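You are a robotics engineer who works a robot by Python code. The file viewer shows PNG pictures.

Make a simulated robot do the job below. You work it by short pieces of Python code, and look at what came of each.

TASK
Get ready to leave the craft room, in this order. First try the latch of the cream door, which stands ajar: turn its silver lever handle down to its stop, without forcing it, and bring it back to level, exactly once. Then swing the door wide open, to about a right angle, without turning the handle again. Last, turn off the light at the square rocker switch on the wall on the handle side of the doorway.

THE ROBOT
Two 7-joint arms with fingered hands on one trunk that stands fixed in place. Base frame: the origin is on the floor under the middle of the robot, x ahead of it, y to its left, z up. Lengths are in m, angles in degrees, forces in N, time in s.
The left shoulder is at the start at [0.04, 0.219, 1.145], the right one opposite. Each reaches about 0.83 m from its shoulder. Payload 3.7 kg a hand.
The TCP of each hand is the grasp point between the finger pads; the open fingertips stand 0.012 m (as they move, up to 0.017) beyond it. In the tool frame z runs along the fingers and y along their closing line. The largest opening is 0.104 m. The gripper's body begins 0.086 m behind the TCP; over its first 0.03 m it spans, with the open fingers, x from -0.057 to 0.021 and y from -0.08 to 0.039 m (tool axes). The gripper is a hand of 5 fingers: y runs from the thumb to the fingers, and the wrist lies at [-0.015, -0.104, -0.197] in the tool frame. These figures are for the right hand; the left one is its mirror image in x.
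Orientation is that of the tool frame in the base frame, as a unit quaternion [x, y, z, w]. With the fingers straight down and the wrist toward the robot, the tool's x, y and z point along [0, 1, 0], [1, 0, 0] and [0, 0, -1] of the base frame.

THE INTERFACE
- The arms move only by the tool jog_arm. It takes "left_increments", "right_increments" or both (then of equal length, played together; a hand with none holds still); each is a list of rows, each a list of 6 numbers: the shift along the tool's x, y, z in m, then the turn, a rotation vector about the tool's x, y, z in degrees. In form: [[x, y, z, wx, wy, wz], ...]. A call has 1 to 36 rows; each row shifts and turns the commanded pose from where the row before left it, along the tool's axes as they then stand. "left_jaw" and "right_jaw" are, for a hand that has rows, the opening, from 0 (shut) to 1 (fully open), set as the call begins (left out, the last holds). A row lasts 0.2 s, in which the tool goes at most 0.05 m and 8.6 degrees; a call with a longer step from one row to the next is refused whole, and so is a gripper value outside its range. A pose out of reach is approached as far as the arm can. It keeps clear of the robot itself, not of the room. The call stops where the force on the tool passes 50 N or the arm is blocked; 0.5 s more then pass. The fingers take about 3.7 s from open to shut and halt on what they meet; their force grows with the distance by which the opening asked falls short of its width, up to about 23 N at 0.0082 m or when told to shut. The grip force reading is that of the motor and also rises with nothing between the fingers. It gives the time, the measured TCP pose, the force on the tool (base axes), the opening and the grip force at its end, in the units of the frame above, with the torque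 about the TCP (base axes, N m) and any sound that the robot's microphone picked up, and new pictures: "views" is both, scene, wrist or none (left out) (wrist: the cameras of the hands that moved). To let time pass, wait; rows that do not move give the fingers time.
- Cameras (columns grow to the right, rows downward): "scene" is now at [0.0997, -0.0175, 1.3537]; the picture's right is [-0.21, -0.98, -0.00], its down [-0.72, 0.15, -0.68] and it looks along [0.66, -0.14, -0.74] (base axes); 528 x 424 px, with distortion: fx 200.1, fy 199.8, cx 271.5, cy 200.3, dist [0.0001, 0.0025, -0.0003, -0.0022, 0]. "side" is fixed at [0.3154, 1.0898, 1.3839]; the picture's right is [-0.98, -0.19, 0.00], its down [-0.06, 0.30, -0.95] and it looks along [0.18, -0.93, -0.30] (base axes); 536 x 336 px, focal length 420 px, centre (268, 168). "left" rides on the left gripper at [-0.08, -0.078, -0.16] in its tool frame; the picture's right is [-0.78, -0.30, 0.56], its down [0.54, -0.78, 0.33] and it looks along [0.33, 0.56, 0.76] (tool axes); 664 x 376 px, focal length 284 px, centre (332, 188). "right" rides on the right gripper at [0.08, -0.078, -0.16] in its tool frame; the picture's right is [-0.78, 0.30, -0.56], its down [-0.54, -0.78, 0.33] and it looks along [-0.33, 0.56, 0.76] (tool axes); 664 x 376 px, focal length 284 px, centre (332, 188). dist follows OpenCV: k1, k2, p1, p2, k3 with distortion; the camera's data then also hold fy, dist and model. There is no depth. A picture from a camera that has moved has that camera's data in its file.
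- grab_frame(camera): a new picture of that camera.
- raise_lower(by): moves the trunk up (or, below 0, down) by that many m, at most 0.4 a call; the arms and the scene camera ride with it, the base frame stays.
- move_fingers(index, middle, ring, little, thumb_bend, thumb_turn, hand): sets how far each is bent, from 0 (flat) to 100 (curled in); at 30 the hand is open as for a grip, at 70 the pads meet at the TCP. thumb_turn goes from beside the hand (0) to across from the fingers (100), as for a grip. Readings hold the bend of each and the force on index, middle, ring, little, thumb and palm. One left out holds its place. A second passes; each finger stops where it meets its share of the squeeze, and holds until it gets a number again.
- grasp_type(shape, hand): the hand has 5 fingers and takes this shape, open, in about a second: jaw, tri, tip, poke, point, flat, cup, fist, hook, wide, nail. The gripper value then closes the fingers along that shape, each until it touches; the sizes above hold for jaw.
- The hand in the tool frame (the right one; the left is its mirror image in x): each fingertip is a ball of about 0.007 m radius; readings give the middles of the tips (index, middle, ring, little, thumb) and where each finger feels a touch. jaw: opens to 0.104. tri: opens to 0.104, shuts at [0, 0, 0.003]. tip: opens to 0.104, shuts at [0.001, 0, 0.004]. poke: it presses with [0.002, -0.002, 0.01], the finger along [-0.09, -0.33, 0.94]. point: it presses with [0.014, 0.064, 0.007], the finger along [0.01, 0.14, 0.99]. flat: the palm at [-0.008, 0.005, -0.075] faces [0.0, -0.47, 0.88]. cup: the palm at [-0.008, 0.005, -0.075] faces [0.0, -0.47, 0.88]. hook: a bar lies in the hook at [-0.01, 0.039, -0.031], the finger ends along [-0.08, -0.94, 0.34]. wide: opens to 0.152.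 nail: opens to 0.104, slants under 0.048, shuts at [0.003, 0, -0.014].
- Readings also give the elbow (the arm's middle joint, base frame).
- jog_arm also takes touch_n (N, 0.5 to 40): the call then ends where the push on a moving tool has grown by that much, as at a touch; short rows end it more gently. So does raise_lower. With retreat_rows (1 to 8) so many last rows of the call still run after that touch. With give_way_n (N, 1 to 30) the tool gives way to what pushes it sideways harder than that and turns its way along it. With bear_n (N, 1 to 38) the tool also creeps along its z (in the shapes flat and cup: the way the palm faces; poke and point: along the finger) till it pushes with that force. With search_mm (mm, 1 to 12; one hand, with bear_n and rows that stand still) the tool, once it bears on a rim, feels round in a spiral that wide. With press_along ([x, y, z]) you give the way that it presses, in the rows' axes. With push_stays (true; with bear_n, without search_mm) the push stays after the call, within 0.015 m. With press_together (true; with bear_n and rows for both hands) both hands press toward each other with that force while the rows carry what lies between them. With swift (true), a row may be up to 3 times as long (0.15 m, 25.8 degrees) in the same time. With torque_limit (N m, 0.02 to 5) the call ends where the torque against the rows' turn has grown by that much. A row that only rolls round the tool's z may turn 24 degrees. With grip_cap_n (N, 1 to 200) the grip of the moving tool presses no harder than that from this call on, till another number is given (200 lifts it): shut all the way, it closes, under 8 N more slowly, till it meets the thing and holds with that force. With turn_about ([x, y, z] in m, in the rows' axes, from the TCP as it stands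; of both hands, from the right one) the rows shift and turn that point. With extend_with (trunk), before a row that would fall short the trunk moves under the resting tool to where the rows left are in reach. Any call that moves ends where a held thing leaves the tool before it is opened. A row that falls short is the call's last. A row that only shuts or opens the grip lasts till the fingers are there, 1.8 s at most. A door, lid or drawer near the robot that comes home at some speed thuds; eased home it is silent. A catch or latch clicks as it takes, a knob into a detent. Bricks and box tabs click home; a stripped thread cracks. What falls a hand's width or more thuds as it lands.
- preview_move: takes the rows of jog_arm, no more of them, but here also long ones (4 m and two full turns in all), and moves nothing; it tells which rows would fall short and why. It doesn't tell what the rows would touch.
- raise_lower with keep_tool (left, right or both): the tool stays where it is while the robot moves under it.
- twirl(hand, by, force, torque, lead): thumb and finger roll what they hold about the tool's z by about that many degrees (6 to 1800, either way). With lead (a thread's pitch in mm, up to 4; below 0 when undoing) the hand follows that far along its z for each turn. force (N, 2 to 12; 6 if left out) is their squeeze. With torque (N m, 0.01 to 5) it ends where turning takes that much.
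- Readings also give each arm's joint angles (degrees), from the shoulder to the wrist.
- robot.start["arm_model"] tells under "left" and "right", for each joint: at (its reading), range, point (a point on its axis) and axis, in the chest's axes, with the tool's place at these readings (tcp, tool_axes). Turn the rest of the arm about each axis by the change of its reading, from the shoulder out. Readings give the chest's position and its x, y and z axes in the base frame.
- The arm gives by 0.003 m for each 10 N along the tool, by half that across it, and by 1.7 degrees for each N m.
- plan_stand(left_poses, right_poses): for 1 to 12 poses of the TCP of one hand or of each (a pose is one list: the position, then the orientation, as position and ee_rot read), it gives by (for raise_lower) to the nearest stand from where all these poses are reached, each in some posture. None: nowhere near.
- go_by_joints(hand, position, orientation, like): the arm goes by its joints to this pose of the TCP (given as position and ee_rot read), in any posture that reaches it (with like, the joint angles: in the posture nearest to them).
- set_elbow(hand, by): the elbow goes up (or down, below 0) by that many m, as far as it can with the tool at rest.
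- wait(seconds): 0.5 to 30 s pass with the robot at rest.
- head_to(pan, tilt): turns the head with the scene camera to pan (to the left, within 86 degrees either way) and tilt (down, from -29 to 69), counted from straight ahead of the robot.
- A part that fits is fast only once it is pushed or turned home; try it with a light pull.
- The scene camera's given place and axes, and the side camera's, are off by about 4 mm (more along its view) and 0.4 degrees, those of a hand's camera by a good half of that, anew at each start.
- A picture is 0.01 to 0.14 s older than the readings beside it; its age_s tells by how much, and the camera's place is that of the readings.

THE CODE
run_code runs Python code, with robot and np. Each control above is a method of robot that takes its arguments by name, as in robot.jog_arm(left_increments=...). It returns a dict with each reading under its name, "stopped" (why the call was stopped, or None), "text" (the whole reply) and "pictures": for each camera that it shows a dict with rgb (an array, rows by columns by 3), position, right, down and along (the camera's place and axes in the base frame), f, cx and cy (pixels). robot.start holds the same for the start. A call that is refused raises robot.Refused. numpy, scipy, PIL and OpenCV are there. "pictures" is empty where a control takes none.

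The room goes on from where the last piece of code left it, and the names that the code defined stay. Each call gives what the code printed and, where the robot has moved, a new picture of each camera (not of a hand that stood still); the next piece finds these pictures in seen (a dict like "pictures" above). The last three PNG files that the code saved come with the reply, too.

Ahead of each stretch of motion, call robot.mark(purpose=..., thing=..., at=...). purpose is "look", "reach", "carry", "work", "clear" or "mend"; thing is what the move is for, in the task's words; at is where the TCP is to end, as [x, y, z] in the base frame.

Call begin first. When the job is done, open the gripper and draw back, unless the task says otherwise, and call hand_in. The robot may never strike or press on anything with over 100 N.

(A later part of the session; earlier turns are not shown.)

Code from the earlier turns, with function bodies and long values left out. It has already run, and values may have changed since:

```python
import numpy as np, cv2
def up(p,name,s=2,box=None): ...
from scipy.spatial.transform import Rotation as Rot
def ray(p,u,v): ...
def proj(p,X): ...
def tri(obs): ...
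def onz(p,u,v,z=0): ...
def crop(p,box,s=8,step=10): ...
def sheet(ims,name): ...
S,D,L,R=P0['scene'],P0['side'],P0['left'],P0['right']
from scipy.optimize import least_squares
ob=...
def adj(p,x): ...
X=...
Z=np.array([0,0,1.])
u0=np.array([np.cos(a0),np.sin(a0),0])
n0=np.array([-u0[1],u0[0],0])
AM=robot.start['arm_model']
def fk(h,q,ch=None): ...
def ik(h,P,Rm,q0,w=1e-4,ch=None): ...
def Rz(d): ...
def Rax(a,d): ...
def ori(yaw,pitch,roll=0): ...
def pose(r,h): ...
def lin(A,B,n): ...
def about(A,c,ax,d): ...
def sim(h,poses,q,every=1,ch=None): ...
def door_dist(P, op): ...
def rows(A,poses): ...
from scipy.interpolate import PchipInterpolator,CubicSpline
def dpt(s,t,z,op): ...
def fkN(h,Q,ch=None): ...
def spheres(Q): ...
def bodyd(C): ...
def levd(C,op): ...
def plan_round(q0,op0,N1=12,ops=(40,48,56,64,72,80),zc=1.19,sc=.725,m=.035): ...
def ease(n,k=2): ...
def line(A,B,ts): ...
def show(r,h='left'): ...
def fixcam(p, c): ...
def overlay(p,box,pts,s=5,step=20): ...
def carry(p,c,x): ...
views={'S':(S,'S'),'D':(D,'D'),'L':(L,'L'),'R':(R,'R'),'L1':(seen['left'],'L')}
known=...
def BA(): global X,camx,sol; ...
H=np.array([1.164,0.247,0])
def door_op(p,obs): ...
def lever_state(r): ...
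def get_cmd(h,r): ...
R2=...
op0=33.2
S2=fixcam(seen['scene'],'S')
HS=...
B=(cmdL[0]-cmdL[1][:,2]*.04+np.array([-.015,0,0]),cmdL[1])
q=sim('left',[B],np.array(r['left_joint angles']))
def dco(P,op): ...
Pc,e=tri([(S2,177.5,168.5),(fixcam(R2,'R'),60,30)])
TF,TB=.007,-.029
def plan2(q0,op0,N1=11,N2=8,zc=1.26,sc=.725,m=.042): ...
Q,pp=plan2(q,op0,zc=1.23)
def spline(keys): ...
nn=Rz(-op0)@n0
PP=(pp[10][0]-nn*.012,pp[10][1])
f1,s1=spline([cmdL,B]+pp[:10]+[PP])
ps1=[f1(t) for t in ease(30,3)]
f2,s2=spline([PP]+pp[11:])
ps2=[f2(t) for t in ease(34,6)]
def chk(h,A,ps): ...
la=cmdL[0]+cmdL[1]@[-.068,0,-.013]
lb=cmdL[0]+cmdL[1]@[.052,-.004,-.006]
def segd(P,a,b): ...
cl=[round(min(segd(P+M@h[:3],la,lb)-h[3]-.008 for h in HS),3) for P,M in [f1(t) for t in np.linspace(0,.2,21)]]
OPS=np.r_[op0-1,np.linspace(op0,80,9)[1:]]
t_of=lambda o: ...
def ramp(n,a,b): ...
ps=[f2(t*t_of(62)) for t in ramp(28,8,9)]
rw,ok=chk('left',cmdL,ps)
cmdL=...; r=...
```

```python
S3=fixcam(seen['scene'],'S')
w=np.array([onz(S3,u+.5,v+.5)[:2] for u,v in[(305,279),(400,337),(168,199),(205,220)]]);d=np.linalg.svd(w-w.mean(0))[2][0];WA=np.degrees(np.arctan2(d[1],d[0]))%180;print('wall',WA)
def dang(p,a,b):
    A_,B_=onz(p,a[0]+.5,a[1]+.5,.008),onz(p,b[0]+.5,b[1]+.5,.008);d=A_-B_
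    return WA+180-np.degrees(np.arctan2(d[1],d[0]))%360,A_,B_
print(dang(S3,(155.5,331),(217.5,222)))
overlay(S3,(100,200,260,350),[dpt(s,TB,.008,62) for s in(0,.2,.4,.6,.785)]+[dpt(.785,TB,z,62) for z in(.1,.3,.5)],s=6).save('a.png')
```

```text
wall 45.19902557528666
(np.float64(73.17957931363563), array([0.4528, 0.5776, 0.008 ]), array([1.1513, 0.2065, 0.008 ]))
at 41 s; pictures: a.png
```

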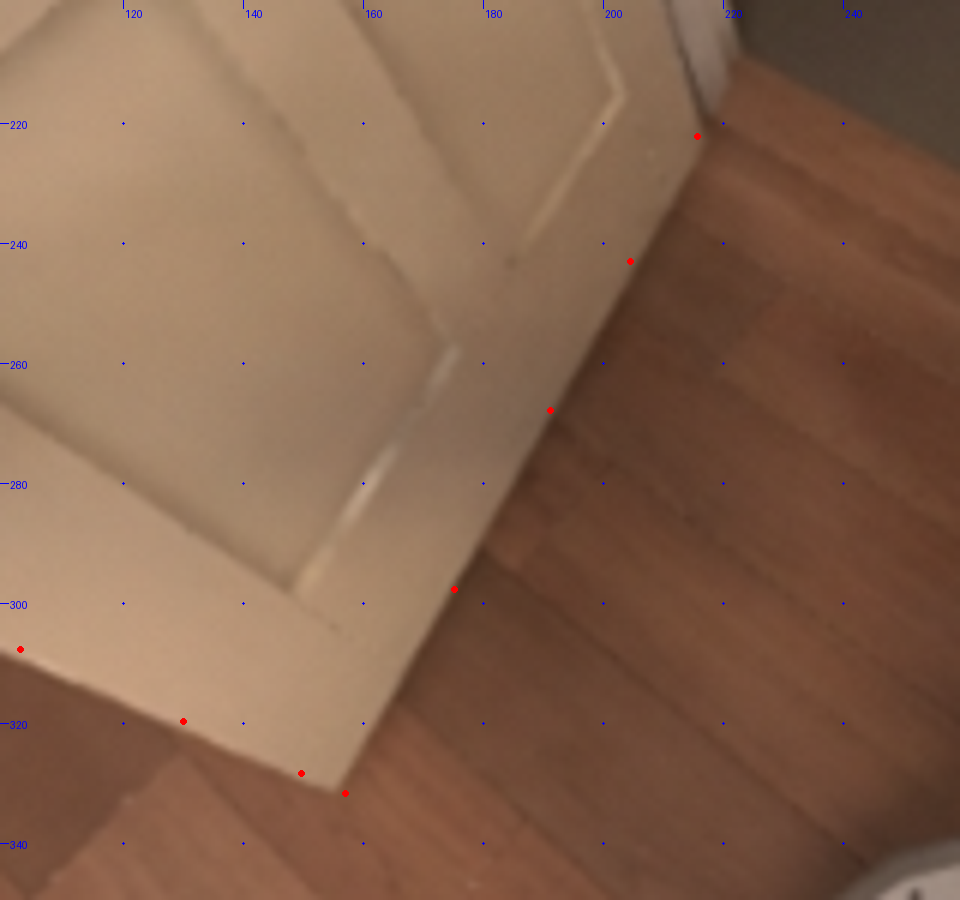

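```python
ta,tb=t_of(62),t_of(79.8)
ps=[f2(ta+(tb-ta)*t) for t in ramp(22,8,9)]
rw,ok=chk('left',cmdL,ps)
if ok:
    robot.mark(purpose='work',thing='cream door',at=ps[-1][0].tolist())
    r=robot.jog_arm(left_increments=rw,views='scene');show(r);cmdL=ps[-1];print(cmdL[0])
    S4=fixcam(r['pictures']['scene'],'S')
    overlay(S4,(60,180,260,340),[dpt(s,TB,.008,80.5) for s in(0,.2,.4,.6,.785)]+[dpt(.785,TB,z,80.5) for z in(.1,.3,.5)],s=5).save('a.png')
```

```text
max step 0.0161 1.15
every row is in reach
left fingertips at the last pose, as now bent (base frame): [[0.622, 0.714, 1.218], [0.615, 0.724, 1.231], [0.607, 0.73, 1.245], [0.598, 0.728, 1.261], [0.571, 0.717, 1.191]]
t 45.4 stopped None
   position [0.5956, 0.7145, 1.2096]
   wrist_force [0.1, -1.3, -0.4]
   ft_torque [0.02, -0.05, -0.01]
   grip_width 0.0432
   finger forces [0.0, 0.6, 0.0, 0.0, 0.0, 0.0]
   joint angles [129.6, 68.1, -127.2, 65.9, -156.2, 35.7, -146.9]
   elbow [0.1498, 0.5096, 1.2188]
   chest [0.0008, 0.0018, 1.143] {'left_touch': [None, [0.0158, 0.0346, 0.0082], None, None, None], "left joints allow a turn about the tool's z of": [10.0, 0.0]}
[0.5965 0.715  1.2082]
at 45 s; pictures: scene, left, side, a.png
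```

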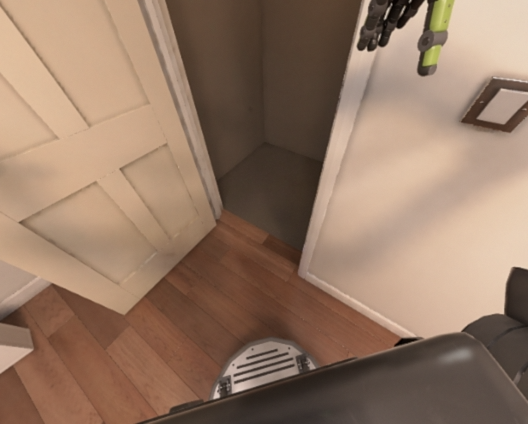

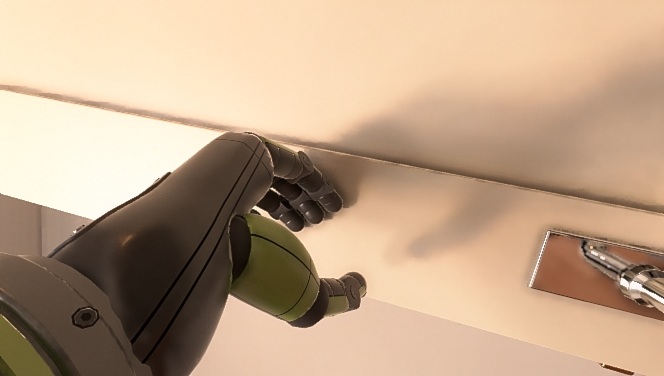

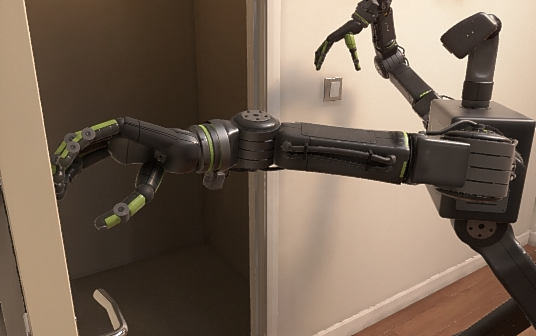

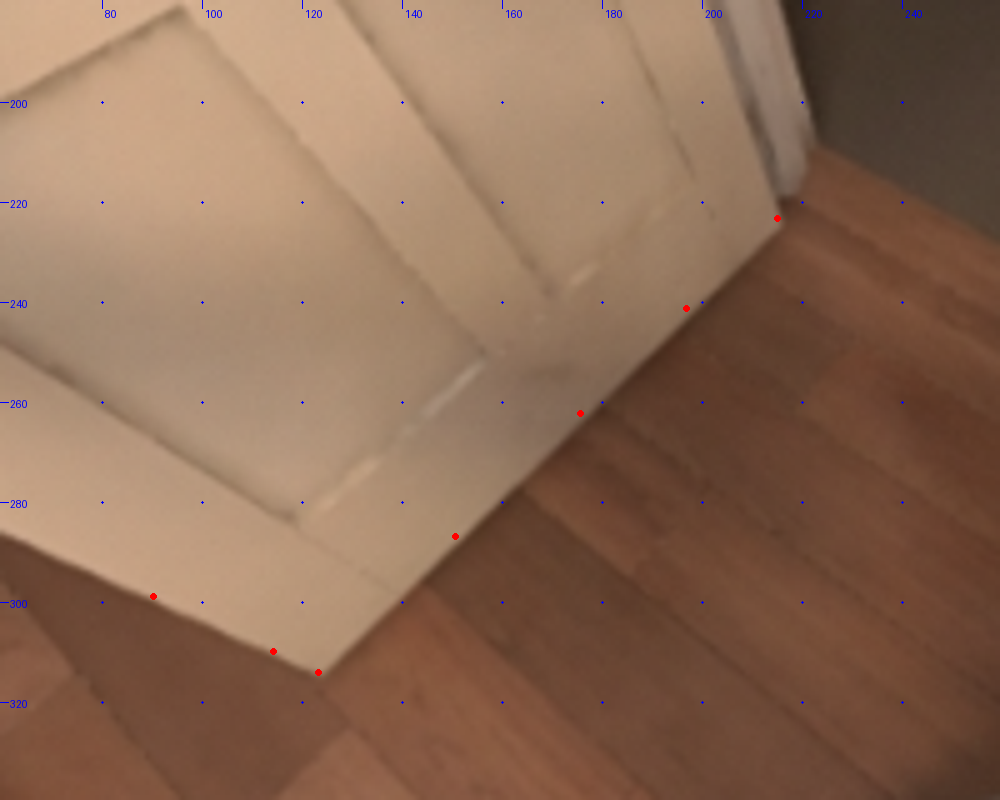

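```python
print(dang(S4,(124,314.5),(216,224.3)))
E=(f2(t_of(66))[0]+np.array([-.03,0,0]),f2(t_of(68))[1])
ps=line(cmdL,E,ease(8,2));rw,ok=chk('left',cmdL,ps)
if ok:
    robot.mark(purpose='clear',thing='cream door',at=E[0].tolist())
    r=robot.jog_arm(left_increments=rw,left_jaw=1.0);show(r);cmdL=E
wn=np.array([-np.sin(np.radians(WA)),np.cos(np.radians(WA)),0]);wu=np.array([wn[1],-wn[0],0])
RK=(X['rk_tl']+X['rk_br'])/2;print(RK,[(k,round(X[k]@wn,4),round(X[k]@wu,4)) for k in X if k[:2] in('sw','rk','sc')],w@wn[:2])
TIP=np.array([.002,-.002,.01]);FD=np.array([-.09,-.33,.94]);TC=TIP-FD*.007
qR=np.array(r['right_joint angles']);rg=np.array(AM['right']['range'],float)
HR=np.array([[.012,.03,-.04,.011],[-.047,.03,-.035,.011],[-.012,.03,-.03,.011],[0,-.04,-.05,.015],[.08,-.078,-.16,.03],[-.015,-.104,-.197,.045]])
N=8
def f(x):
    Q=np.r_[[qR],x.reshape(N,7)];T,Rt,p=fkN('right',Q);C=T[:,None]+np.einsum('nij,kj->nki',Rt,HR[:,:3]);tip=T+Rt@TC
    head=np.linalg.norm(C-[0.02,0,1.35],axis=-1)-.115;chest=np.linalg.norm(np.maximum(np.abs(C-[0,0,1.02])-[.13,.2,.19],0),axis=-1)
    return np.concatenate([np.diff(Q,axis=0).ravel()*.003,np.diff(T,axis=0).ravel()*2,np.diff(Rt,axis=0).ravel()*.2,(tip[-1]-RK-wn*.005)*30,(tip[-2]-RK-wn*.055)*30,(Rt[-1]-Rt[-2]).ravel()*5,
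      [min(-(Rt[-1]@FD)@wn-np.cos(np.radians(25)),0)*20],(np.minimum((C-RK)@wn-HR[:,3]-.015,0)*20).ravel(),np.minimum((tip[:-1]-RK)@wn-.055,0)*20,(np.minimum(np.minimum(head,chest)-HR[:,3]-.04,0)*20).ravel()])
PR=[]
for qe in([120,70,-90,130,-120,80,-130],[150,50,-110,125,-100,80,-160],[40,70,-40,130,-140,50,-130],[90,90,-60,130,-100,60,-130]):
    s=least_squares(f,np.clip(np.linspace(qR,qe,N+1)[1:],rg[:,0]+7,rg[:,1]-7).ravel(),bounds=(np.tile(rg[:,0]+6,N),np.tile(rg[:,1]-6,N)),x_scale=10,max_nfev=150)
    Q=s.x.reshape(N,7);T,Rt,p=fkN('right',Q);PR.append((s.cost,[(T[i],Rot.from_matrix(Rt[i]).as_matrix()) for i in range(N)]))
    print(round(s.cost,3),np.round(Q[-2]),np.round(Q[-1]),'z',Rt[-1][:,2],'y',Rt[-1][:,1],'fd',Rt[-1]@FD,'elb',p[-1,3],'wr',p[-1,5])
    chk('right',pose(r,'right'),PR[-1][1])
```

```text
(np.float64(90.51778885465731), array([0.5821, 0.7736, 0.008 ]), array([1.1302, 0.2193, 0.008 ]))
max step 0.0326 1.8
every row is in reach
left fingertips at the last pose, as now bent (base frame): [[0.496, 0.57, 1.219], [0.488, 0.58, 1.231], [0.481, 0.586, 1.244], [0.472, 0.584, 1.262], [0.444, 0.563, 1.195]]
t 47.4 stopped None
   position [0.4683, 0.5653, 1.2098]
   wrist_force [0.8, 0.7, 0.6]
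   ft_torque [0.02, 0.01, -0.01]
   grip_width 0.1016
   finger forces [0.0, 0.0, 0.1, 0.0, 0.1, 0.1]
   joint angles [141.1, 80.1, -120.3, 113.0, -155.4, 85.2, -148.6]
   elbow [0.0907, 0.528, 1.1927]
   chest [0.0004, 0.0013, 1.143] {"left joints allow a turn about the tool's z of": [20.0, -60.0]}
[ 0.3792 -0.5266  1.1882] [('sw_tl', np.float64(-0.6524), np.float64(-0.066)), ('sw_bl', np.float64(-0.6522), np.float64(-0.068)), ('sw_br', np.float64(-0.6473), np.float64(-0.1483)), ('rk_tl', np.float64(-0.6407), np.float64(-0.0852)), ('rk_bl', np.float64(-0.6389), np.float64(-0.082)), ('rk_br', np.float64(-0.6395), np.float64(-0.1277)), ('scr', np.float64(-0.6453), np.float64(-0.074))] [-0.6356 -0.6276 -0.6276 -0.6346]
0.063 [ 103.  136.  -86.  138. -146.    6. -166.] [ 104.  128.  -89.  129. -148.    4. -166.] z [ 0.8511 -0.464  -0.2454] y [0.4887 0.5296 0.6933] fd [ 0.6215 -0.6749 -0.3985] elb [-0.1335 -0.48    1.1011] wr [ 0.1496 -0.4972  1.1768]
max step 0.0488 13.06
every row is in reach
right fingertips at the last pose, as now bent (base frame): [[0.402, -0.491, 1.226], [0.4, -0.503, 1.238], [0.394, -0.513, 1.25], [0.374, -0.516, 1.264], [0.343, -0.557, 1.149]]
0.063 [ 103.  136.  -86.  138. -146.    6. -166.] [ 104.  128.  -89.  129. -148.    4. -166.] z [ 0.8511 -0.464  -0.2454] y [0.4887 0.5296 0.6933] fd [ 0.6215 -0.6749 -0.3985] elb [-0.1335 -0.48    1.1011] wr [ 0.1496 -0.4972  1.1768]
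max step 0.0488 13.06
every row is in reach
right fingertips at the last pose, as now bent (base frame): [[0.402, -0.491, 1.226], [0.4, -0.503, 1.238], [0.394, -0.513, 1.25], [0.374, -0.516, 1.264], [0.343, -0.557, 1.149]]
0.063 [ 103.  136.  -86.  138. -146.    6. -166.] [ 104.  128.  -89.  129. -148.    4. -166.] z [ 0.8511 -0.464  -0.2454] y [0.4887 0.5296 0.6933] fd [ 0.6215 -0.6749 -0.3985] elb [-0.1335 -0.48    1.1011] wr [ 0.1496 -0.4972  1.1768]
max step 0.0488 13.06
every row is in reach
right fingertips at the last pose, as now bent (base frame): [[0.402, -0.491, 1.226], [0.4, -0.503, 1.238], [0.394, -0.513, 1.25], [0.374, -0.516, 1.264], [0.343, -0.557, 1.149]]
0.063 [ 103.  136.  -86.  138. -146.    6. -166.] [ 104.  128.  -89.  129. -148.    4. -166.] z [ 0.8511 -0.464  -0.2454] y [0.4887 0.5296 0.6933] fd [ 0.6215 -0.6749 -0.3985] elb [-0.1335 -0.48    1.1011] wr [ 0.1496 -0.4972  1.1768]
max step 0.0488 13.06
every row is in reach
right fingertips at the last pose, as now bent (base frame): [[0.402, -0.491, 1.226], [0.4, -0.503, 1.238], [0.394, -0.513, 1.25], [0.374, -0.516, 1.264], [0.343, -0.557, 1.149]]
at 47 s; pictures: scene, left, side
```

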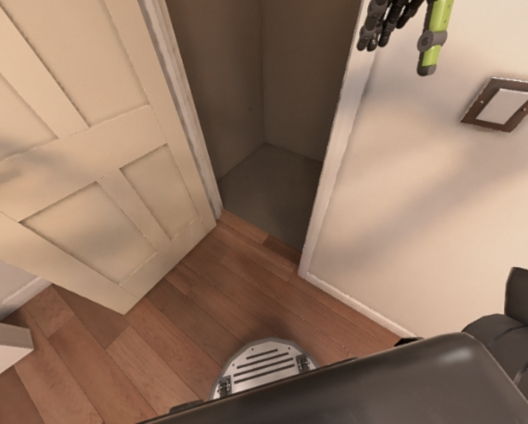

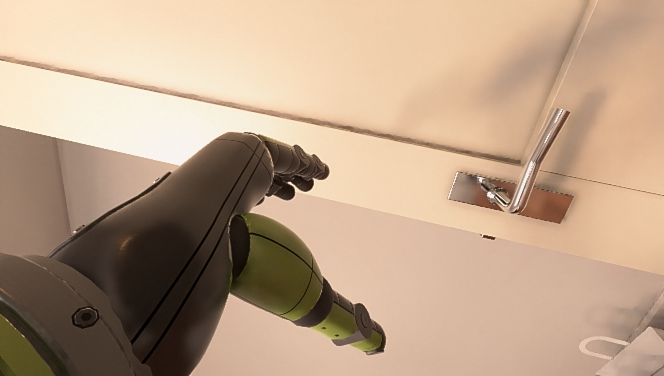

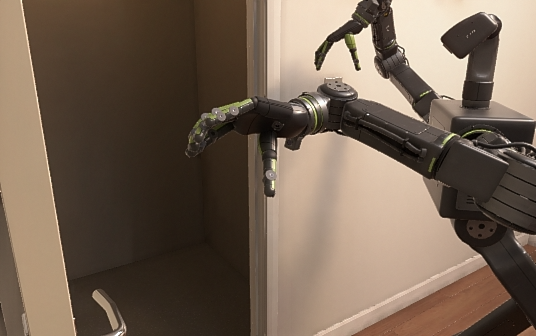

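```python
kp=PR[0][1]
A=get_cmd('right',r);print(A[0],pose(r,'right')[0])
A=pose(robot.start,'right') if np.linalg.norm(A[0]-pose(r,'right')[0])>.005 else A
f3,s3=spline([A]+kp[:-1]);ps=[f3(t) for t in ease(14,2)]
rw,ok=chk('right',A,ps)
if ok:
    robot.mark(purpose='reach',thing='square rocker switch',at=kp[-1][0].tolist())
    r=robot.grasp_type(shape='poke',hand='right');print(r['right_fingertips'],r['right_position'])
    r=robot.jog_arm(right_increments=rw);show(r,'right');cmdR=ps[-1];print(cmdR[0],r['right_fingertips'])
```

```text
[ 0.359  -0.2277  1.2945] [ 0.3608 -0.226   1.2936]
max step 0.0263 6.95
every row is in reach
right fingertips at the last pose, as now bent (base frame): [[0.369, -0.455, 1.226], [0.367, -0.467, 1.238], [0.36, -0.477, 1.25], [0.34, -0.48, 1.264], [0.31, -0.521, 1.149]]
[[0.0018, 0.0047, 0.0041], [-0.0087, -0.0027, -0.0451], [-0.0249, -0.0062, -0.0521], [-0.0385, -0.0078, -0.056], [0.0102, 0.0015, -0.0399]] [0.3607, -0.2259, 1.2936]
t 52.8 stopped None
   position [0.3351, -0.4885, 1.1907]
   wrist_force [-0.9, -0.5, -0.1]
   ft_torque [-0.01, 0.0, 0.0]
   grip_width 0.0001
   finger forces [0.1, 0.0, 0.1, 0.1, 0.0, 0.0]
   joint angles [105.4, 135.5, -87.2, 138.1, -140.1, 7.3, -172.5]
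   elbow [-0.1619, -0.455, 1.088]
   chest [-0.0021, -0.0009, 1.1434] {"right joints allow a turn about the tool's z of": [20.0, -50.0]}
[ 0.3369 -0.4883  1.1908] [[0.0023, 0.0015, 0.0028], [-0.0084, -0.0039, -0.0472], [-0.0249, -0.0068, -0.0546], [-0.0364, -0.0078, -0.0624], [0.0063, -0.0024, -0.0416]]
at 53 s; pictures: scene, right, side
```

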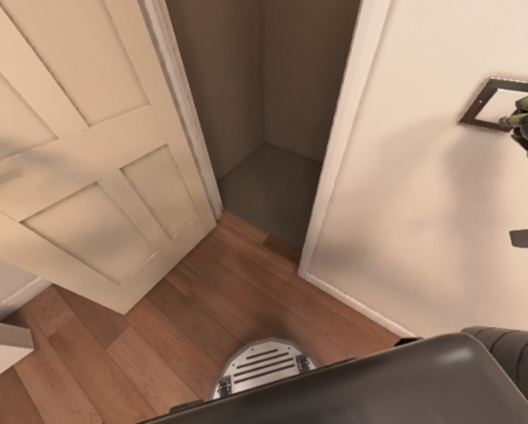

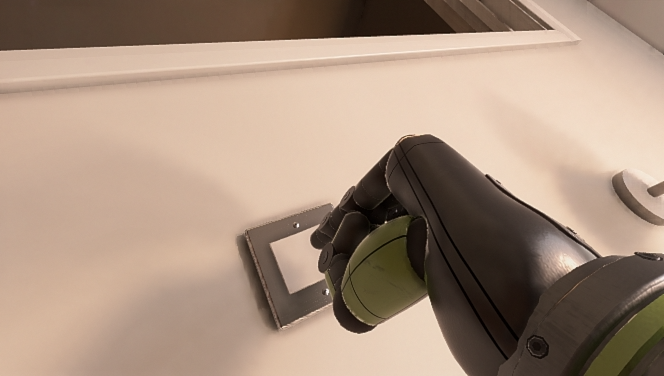

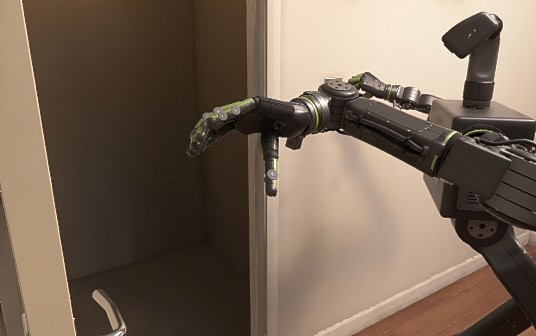

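```python
R5=seen['right'];S5=seen['scene']
ims=[robot.grab_frame(camera='right')['pictures']['right']['rgb'].astype(float) for _ in range(3)]
R5=dict(R5);R5['rgb']=np.mean(ims+[R5['rgb'].astype(float)],0)
crop(R5,(230,190,360,340),8).save('a.png');crop(S5,(450,65,528,150),10).save('b.png');print(R5['position'])
```

```text
[ 0.1774 -0.3976  1.1211]
at 53 s; pictures: a.png, b.png
```

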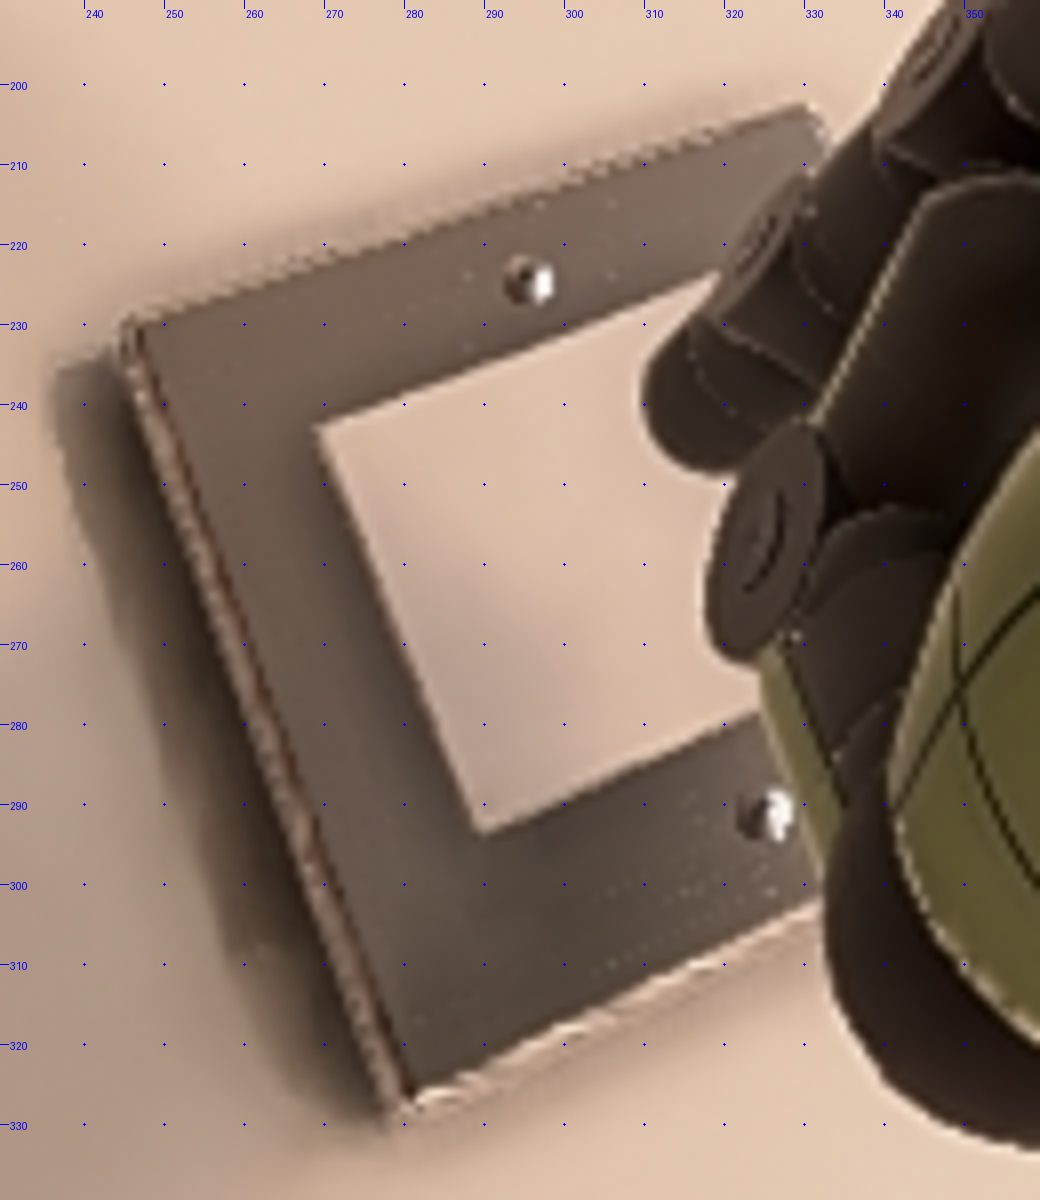

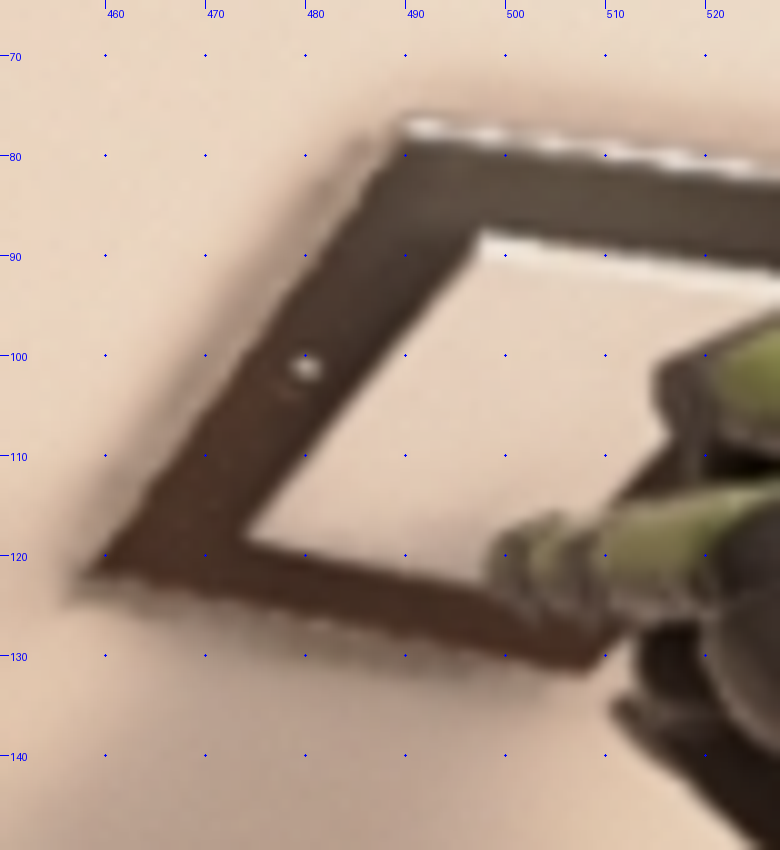

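```python
views['R5']=(R5,'R');views['S5']=(S5,'S')
for k,uv in {'sw_tl':(330,203),'sw_bl':(247.5,230.5),'sw_br':(281.3,326.3),'rk_bl':(269.2,242.8),'rk_br':(290,293.8),'scr':(295.5,224.5)}.items():ob[k].append(('R5',)+uv)
ob['scr2']=[('R5',325,291.2),('S',522.5,109)]
T,Rt=pose(r,'right');tipR=T+Rt@np.array(r['right_fingertips'][0])
known+=[('R5',tipR,319.5,239,2),('S5',tipR,502.3,121,1)]
BA()
for k in X:
    if k[:2] in('sw','rk','sc'):print(k,X[k],round(X[k]@wn,4),round(X[k]@wu,4))
R5f=fixcam(R5,'R');print(proj(R5f,tipR),tipR@wn,tipR@wu,tipR[2])
# top-left corner of the rocker: scene ray against the plane of its left edge in the hand camera
o,d1=ray(R5f,269.7,243.3);_,d2=ray(R5f,319.5,223.8);pn=np.cross(d1,d2)
for cam,uv in((fixcam(S,'S'),(499.2,90.5)),(fixcam(D,'D'),(331,83))):
    o2,d=ray(cam,*uv);P=o2+d*((o-o2)@pn)/(d@pn);print(P,P@wn,P@wu)
    P=o2+d*((X['rk_bl']-o2)@wu)/(d@wu);print(' same side line',P,P@wn)
```

```text
36.50903491577594
[[-0.0016 -0.0016 -0.0003  0.0013  0.002  -0.0049]
 [ 0.0011  0.0055 -0.0006 -0.0043 -0.0002 -0.0016]
 [ 0.003   0.0025  0.0002 -0.0022  0.0074 -0.0043]
 [-0.     -0.0004  0.0005 -0.0009  0.0017 -0.0001]]
sw_tl [ 0.4105 -0.4953  1.2335] -0.6403 -0.0622
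sw_bl [ 0.4087 -0.4953  1.1524] -0.639 -0.0634
sw_br [ 0.3517 -0.5522  1.1518] -0.6387 -0.144
rk_tl [ 0.392  -0.506   1.2187] -0.6347 -0.0828
rk_bl [ 0.394  -0.5055  1.165 ] -0.6358 -0.081
rk_br [ 0.3618 -0.5365  1.1653] -0.6347 -0.1257
scr [ 0.4034 -0.502   1.1934] -0.64 -0.0719
scr2 [ 0.3608 -0.5477  1.1938] -0.6419 -0.1344
[322.4286 237.5111] -0.5837308573602215 -0.1071884803018111 1.1894988019183712
[ 0.3893 -0.5013  1.2201] -0.6294594602573459 -0.08138188074760132
 same side line [ 0.3886 -0.5001  1.2204] -0.6280863822080706
[ 0.3914 -0.5024  1.218 ] -0.6317300920664423 -0.08071219737380933
 same side line [ 0.3914 -0.5029  1.2179] -0.6320852089115679
at 53 s; pictures: none, as the robot has not moved
```

```python
tc=np.array(r['right_fingertips'][0]);M=cmdR[1]
sp=lambda n:(wn*n+wu*-0.1035+Z*1.2105-M@tc,M)
P1=sp(-0.614);P2=sp(-0.638)
ps=line(cmdR,P1,ease(4,1));ps2=lin(P1,P2,10)
_,ok=chk('right',cmdR,ps+ps2)
if ok:
    robot.mark(purpose='reach',thing='square rocker switch',at=P1[0].tolist())
    r=robot.jog_arm(right_increments=rows(cmdR,ps));cmdR=P1
    T,Rt=pose(r,'right');t_=T+Rt@np.array(r['right_fingertips'][0]);print(t_@wn,t_@wu,t_[2],r['right_wrist_force'])
    robot.mark(purpose='work',thing='square rocker switch',at=sp(-.63)[0].tolist())
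    r=robot.jog_arm(right_increments=rows(P1,ps2),touch_n=6);show(r,'right')
    T,Rt=pose(r,'right');t_=T+Rt@np.array(r['right_fingertips'][0]);print(t_@wn,t_@wu,t_[2])
```

```text
max step 0.012 0.0
every row is in reach
right fingertips at the last pose, as now bent (base frame): [[0.379, -0.523, 1.209], [0.332, -0.511, 1.225], [0.321, -0.521, 1.237], [0.312, -0.526, 1.246], [0.34, -0.503, 1.215]]
-0.6149215823261215 -0.10397294396301231 1.2102942768932563 [-0.5, 0.1, 0.3]
t 56.2 stopped stopped in row 9 (right hand): the force on the tool changed by as much as was asked; the commanded pose now lies on the row's line, as far along as the tool got
   position [0.3677, -0.5146, 1.2123]
   wrist_force [-1.3, 2.8, 0.1]
   ft_torque [0.03, 0.04, 0.01]
   grip_width 0.0001
   finger forces [3.0, 0.0, 0.2, 0.1, 0.0, 0.0]
   joint angles [102.1, 127.1, -83.1, 129.8, -138.9, 7.5, -171.6]
   elbow [-0.1325, -0.4822, 1.1093]
   chest [-0.0026, -0.0004, 1.1434] {'right_touch': [[-0.0036, 0.0015, 0.0095], None, None, None, None], "right joints allow a turn about the tool's z of": [40.0, -60.0], 'heard': 'click, click, click, click, click, click', 'stopped in row 9 (right hand)': "the force on the tool changed by as much as was asked; the commanded pose now lies on the row's line, as far along as the tool got"}
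-0.6255801644354752 -0.10467645493120627 1.2098165572381976
at 56 s; pictures: scene, right, side
```

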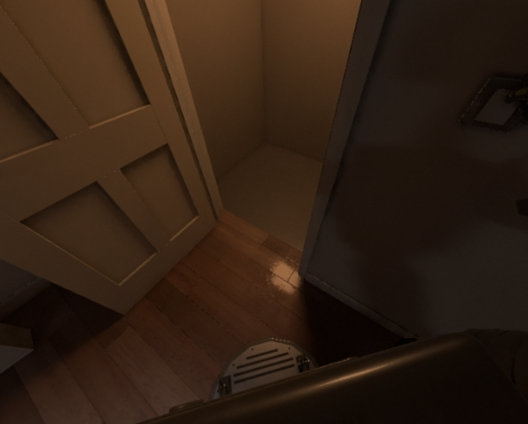

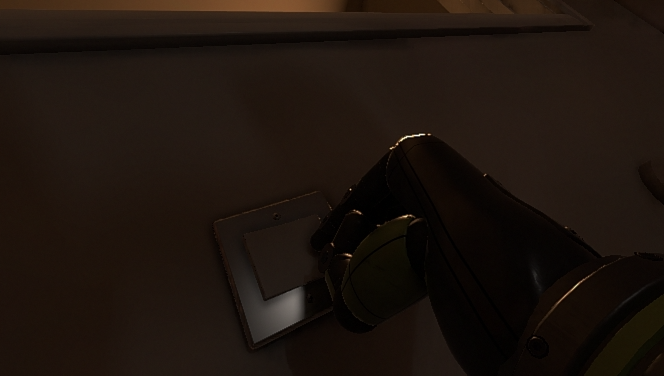

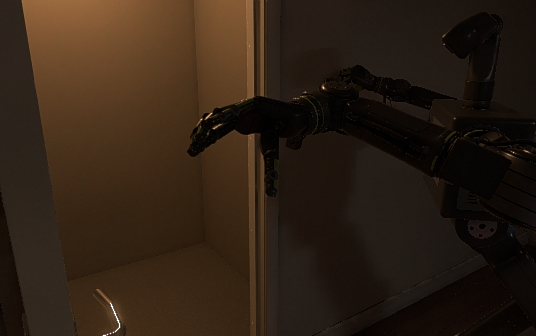

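```python
C=get_cmd('right',r);print(C[0])
if np.linalg.norm(C[0]-pose(r,'right')[0])>.008:C=pose(r,'right')
f4,_=spline([C,(C[0]+wn*.035,C[1]),kp[4],kp[3]]);ps=[f4(t) for t in ease(8,2)]
print([round(float((P+M_@tc)@wn),3) for P,M_ in ps])
rw,ok=chk('right',C,ps)
if ok:
    robot.mark(purpose='clear',thing='square rocker switch',at=ps[-1][0].tolist())
    r=robot.jog_arm(right_increments=rw);show(r,'right');cmdR=ps[-1]
    r=robot.grasp_type(shape='jaw',hand='right');show(r,'right');print(r['left_grip_width'],r['left_wrist_force'])
    def bright(c):
        p=dict(robot.grab_frame(camera=c)['pictures'][c]);p['rgb']=255*(p['rgb']/255.)**.5;return p
    S6=bright('scene');up(bright('left'),'b.png',2);up(bright('right'),'c.png',2)
    overlay(fixcam(S6,'S'),(0,0,528,424),[dpt(s,TB,.008,80.5) for s in(0,.2,.4,.6,.785)],s=2,step=100).save('a.png')
```

```text
[ 0.3684 -0.5174  1.2109]
[-0.612, -0.586, -0.57, -0.569, -0.571, -0.562, -0.55, -0.543]
max step 0.0257 8.27
every row is in reach
right fingertips at the last pose, as now bent (base frame): [[0.378, -0.389, 1.233], [0.342, -0.388, 1.269], [0.334, -0.403, 1.278], [0.329, -0.413, 1.286], [0.347, -0.376, 1.261]]
t 58.3 stopped None
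   position [0.3772, -0.3907, 1.2351]
   wrist_force [0.5, 0.3, -0.1]
   ft_torque [0.0, 0.01, 0.0]
   grip_width 0.0001
   finger forces [0.0, 0.0, 0.0, 0.1, 0.2, 0.0]
   joint angles [76.9, 112.7, -37.2, 136.2, -106.2, 47.1, -151.9]
   elbow [-0.0668, -0.5148, 1.1852]
   chest [0.0002, 0.0011, 1.1436] {"right joints allow a turn about the tool's z of": [30.0, -10.0]}
t 59.2 stopped None
   position [0.3772, -0.3902, 1.2356]
   wrist_force [0.6, 0.1, -0.3]
   ft_torque [-0.01, 0.01, 0.0]
   grip_width 0.0952
   finger forces [0.0, 0.0, 0.0, 0.0, 0.0, 0.1]
   joint angles [76.9, 112.7, -37.1, 136.2, -106.3, 47.1, -151.8]
   elbow [-0.0651, -0.5164, 1.1868]
   chest [0.0002, 0.0011, 1.1436] {}
0.1016 [-0.1, -0.8, 0.4]
at 62 s; pictures: scene, right, side, b.png, c.png, a.png
```

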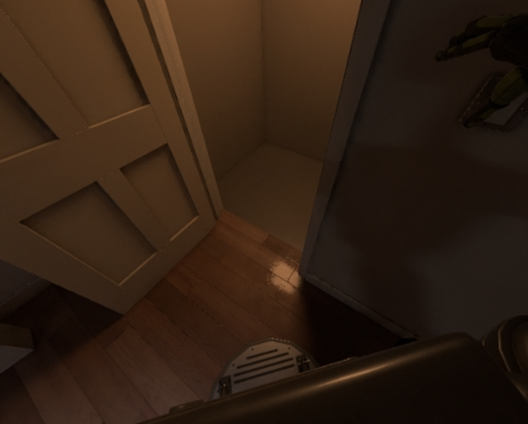

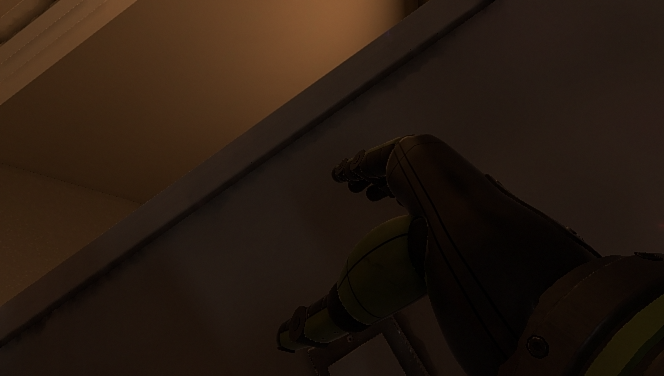

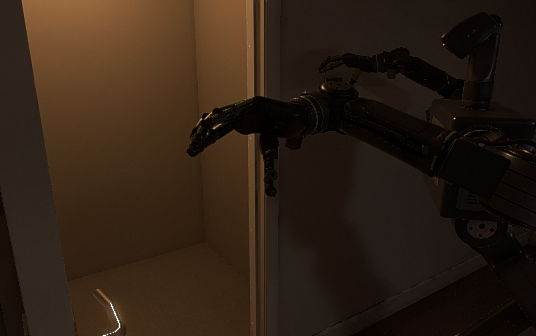

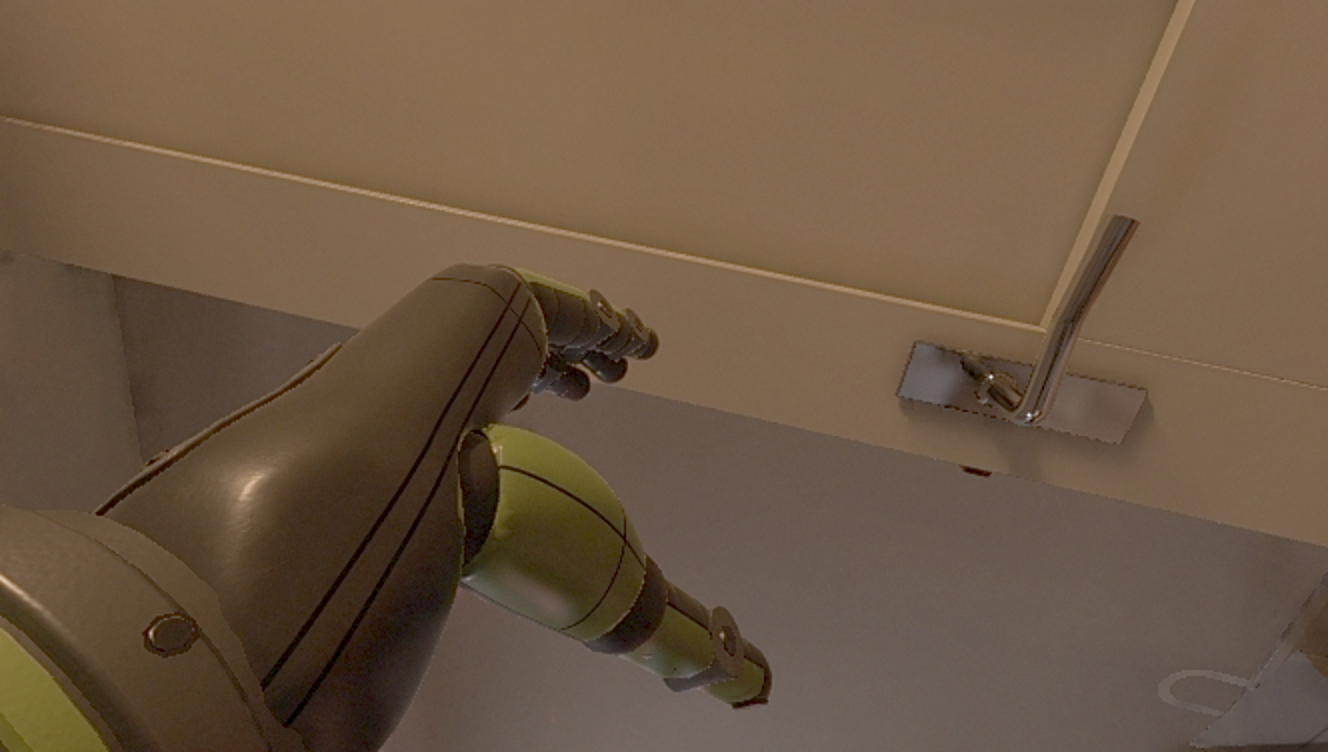

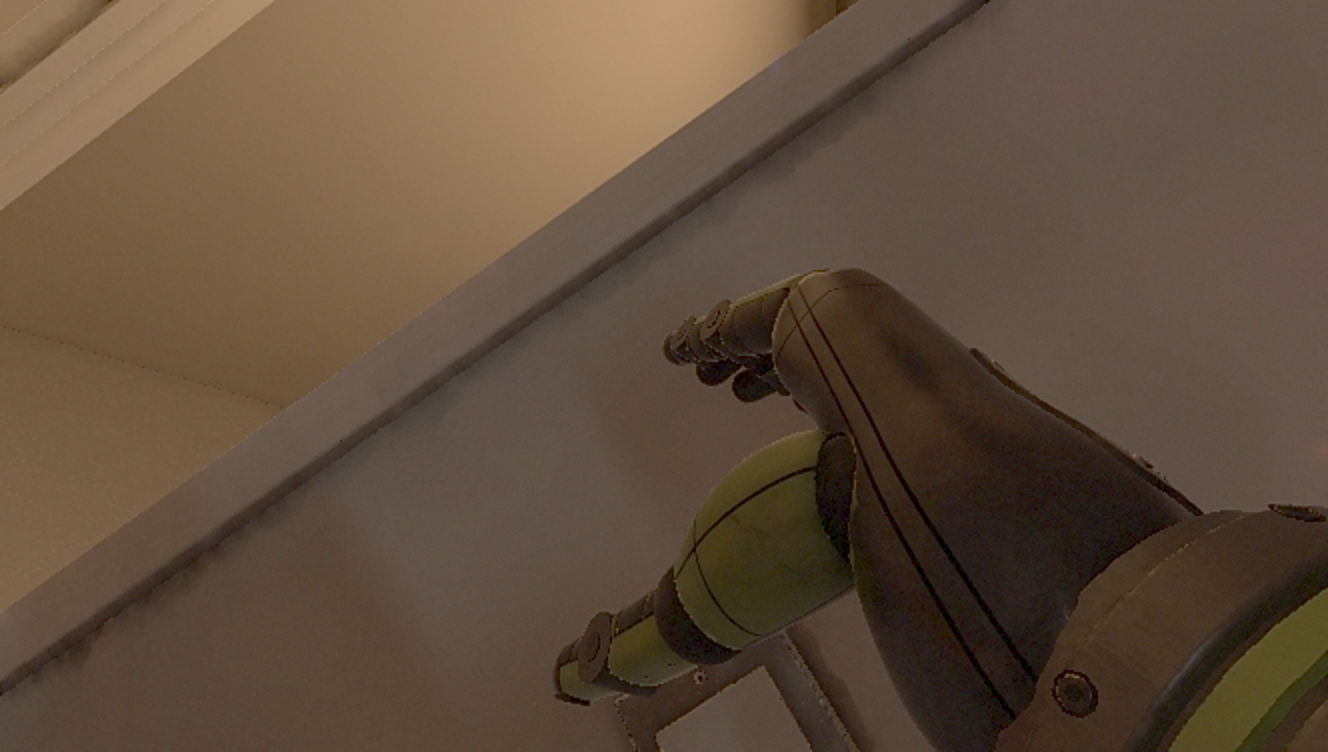

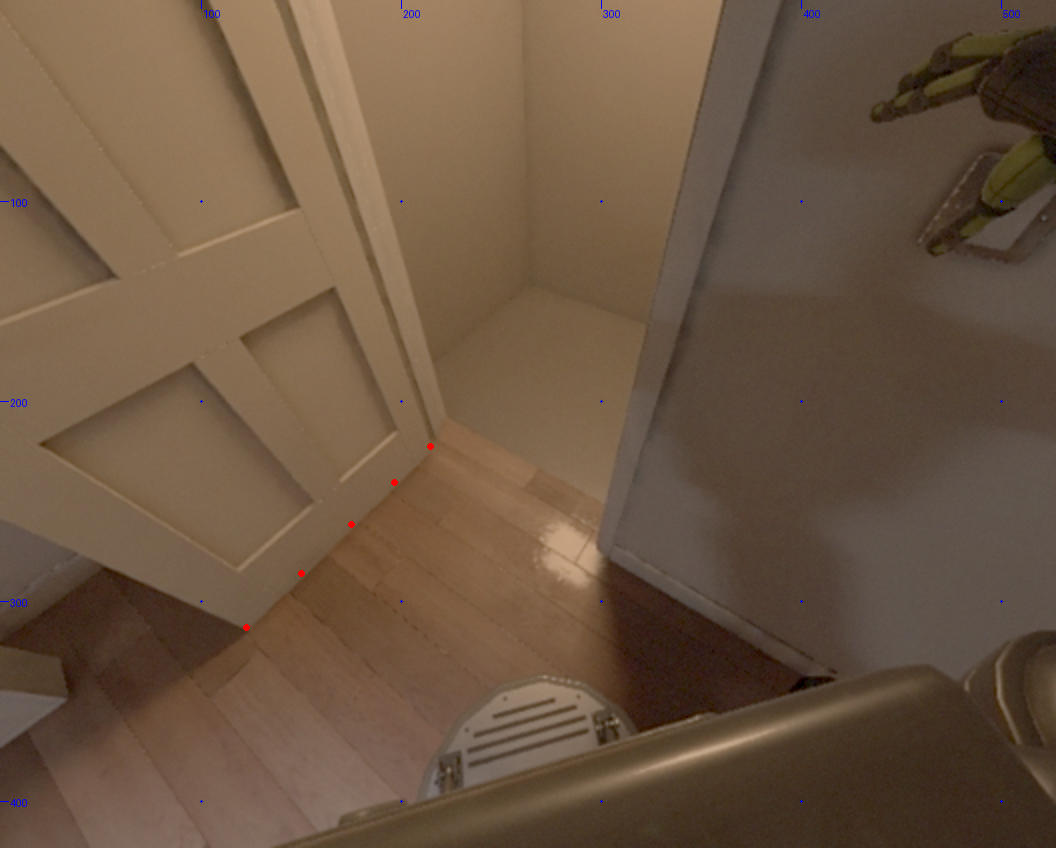

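Request:
hand_in()

```text
Handed in.
```

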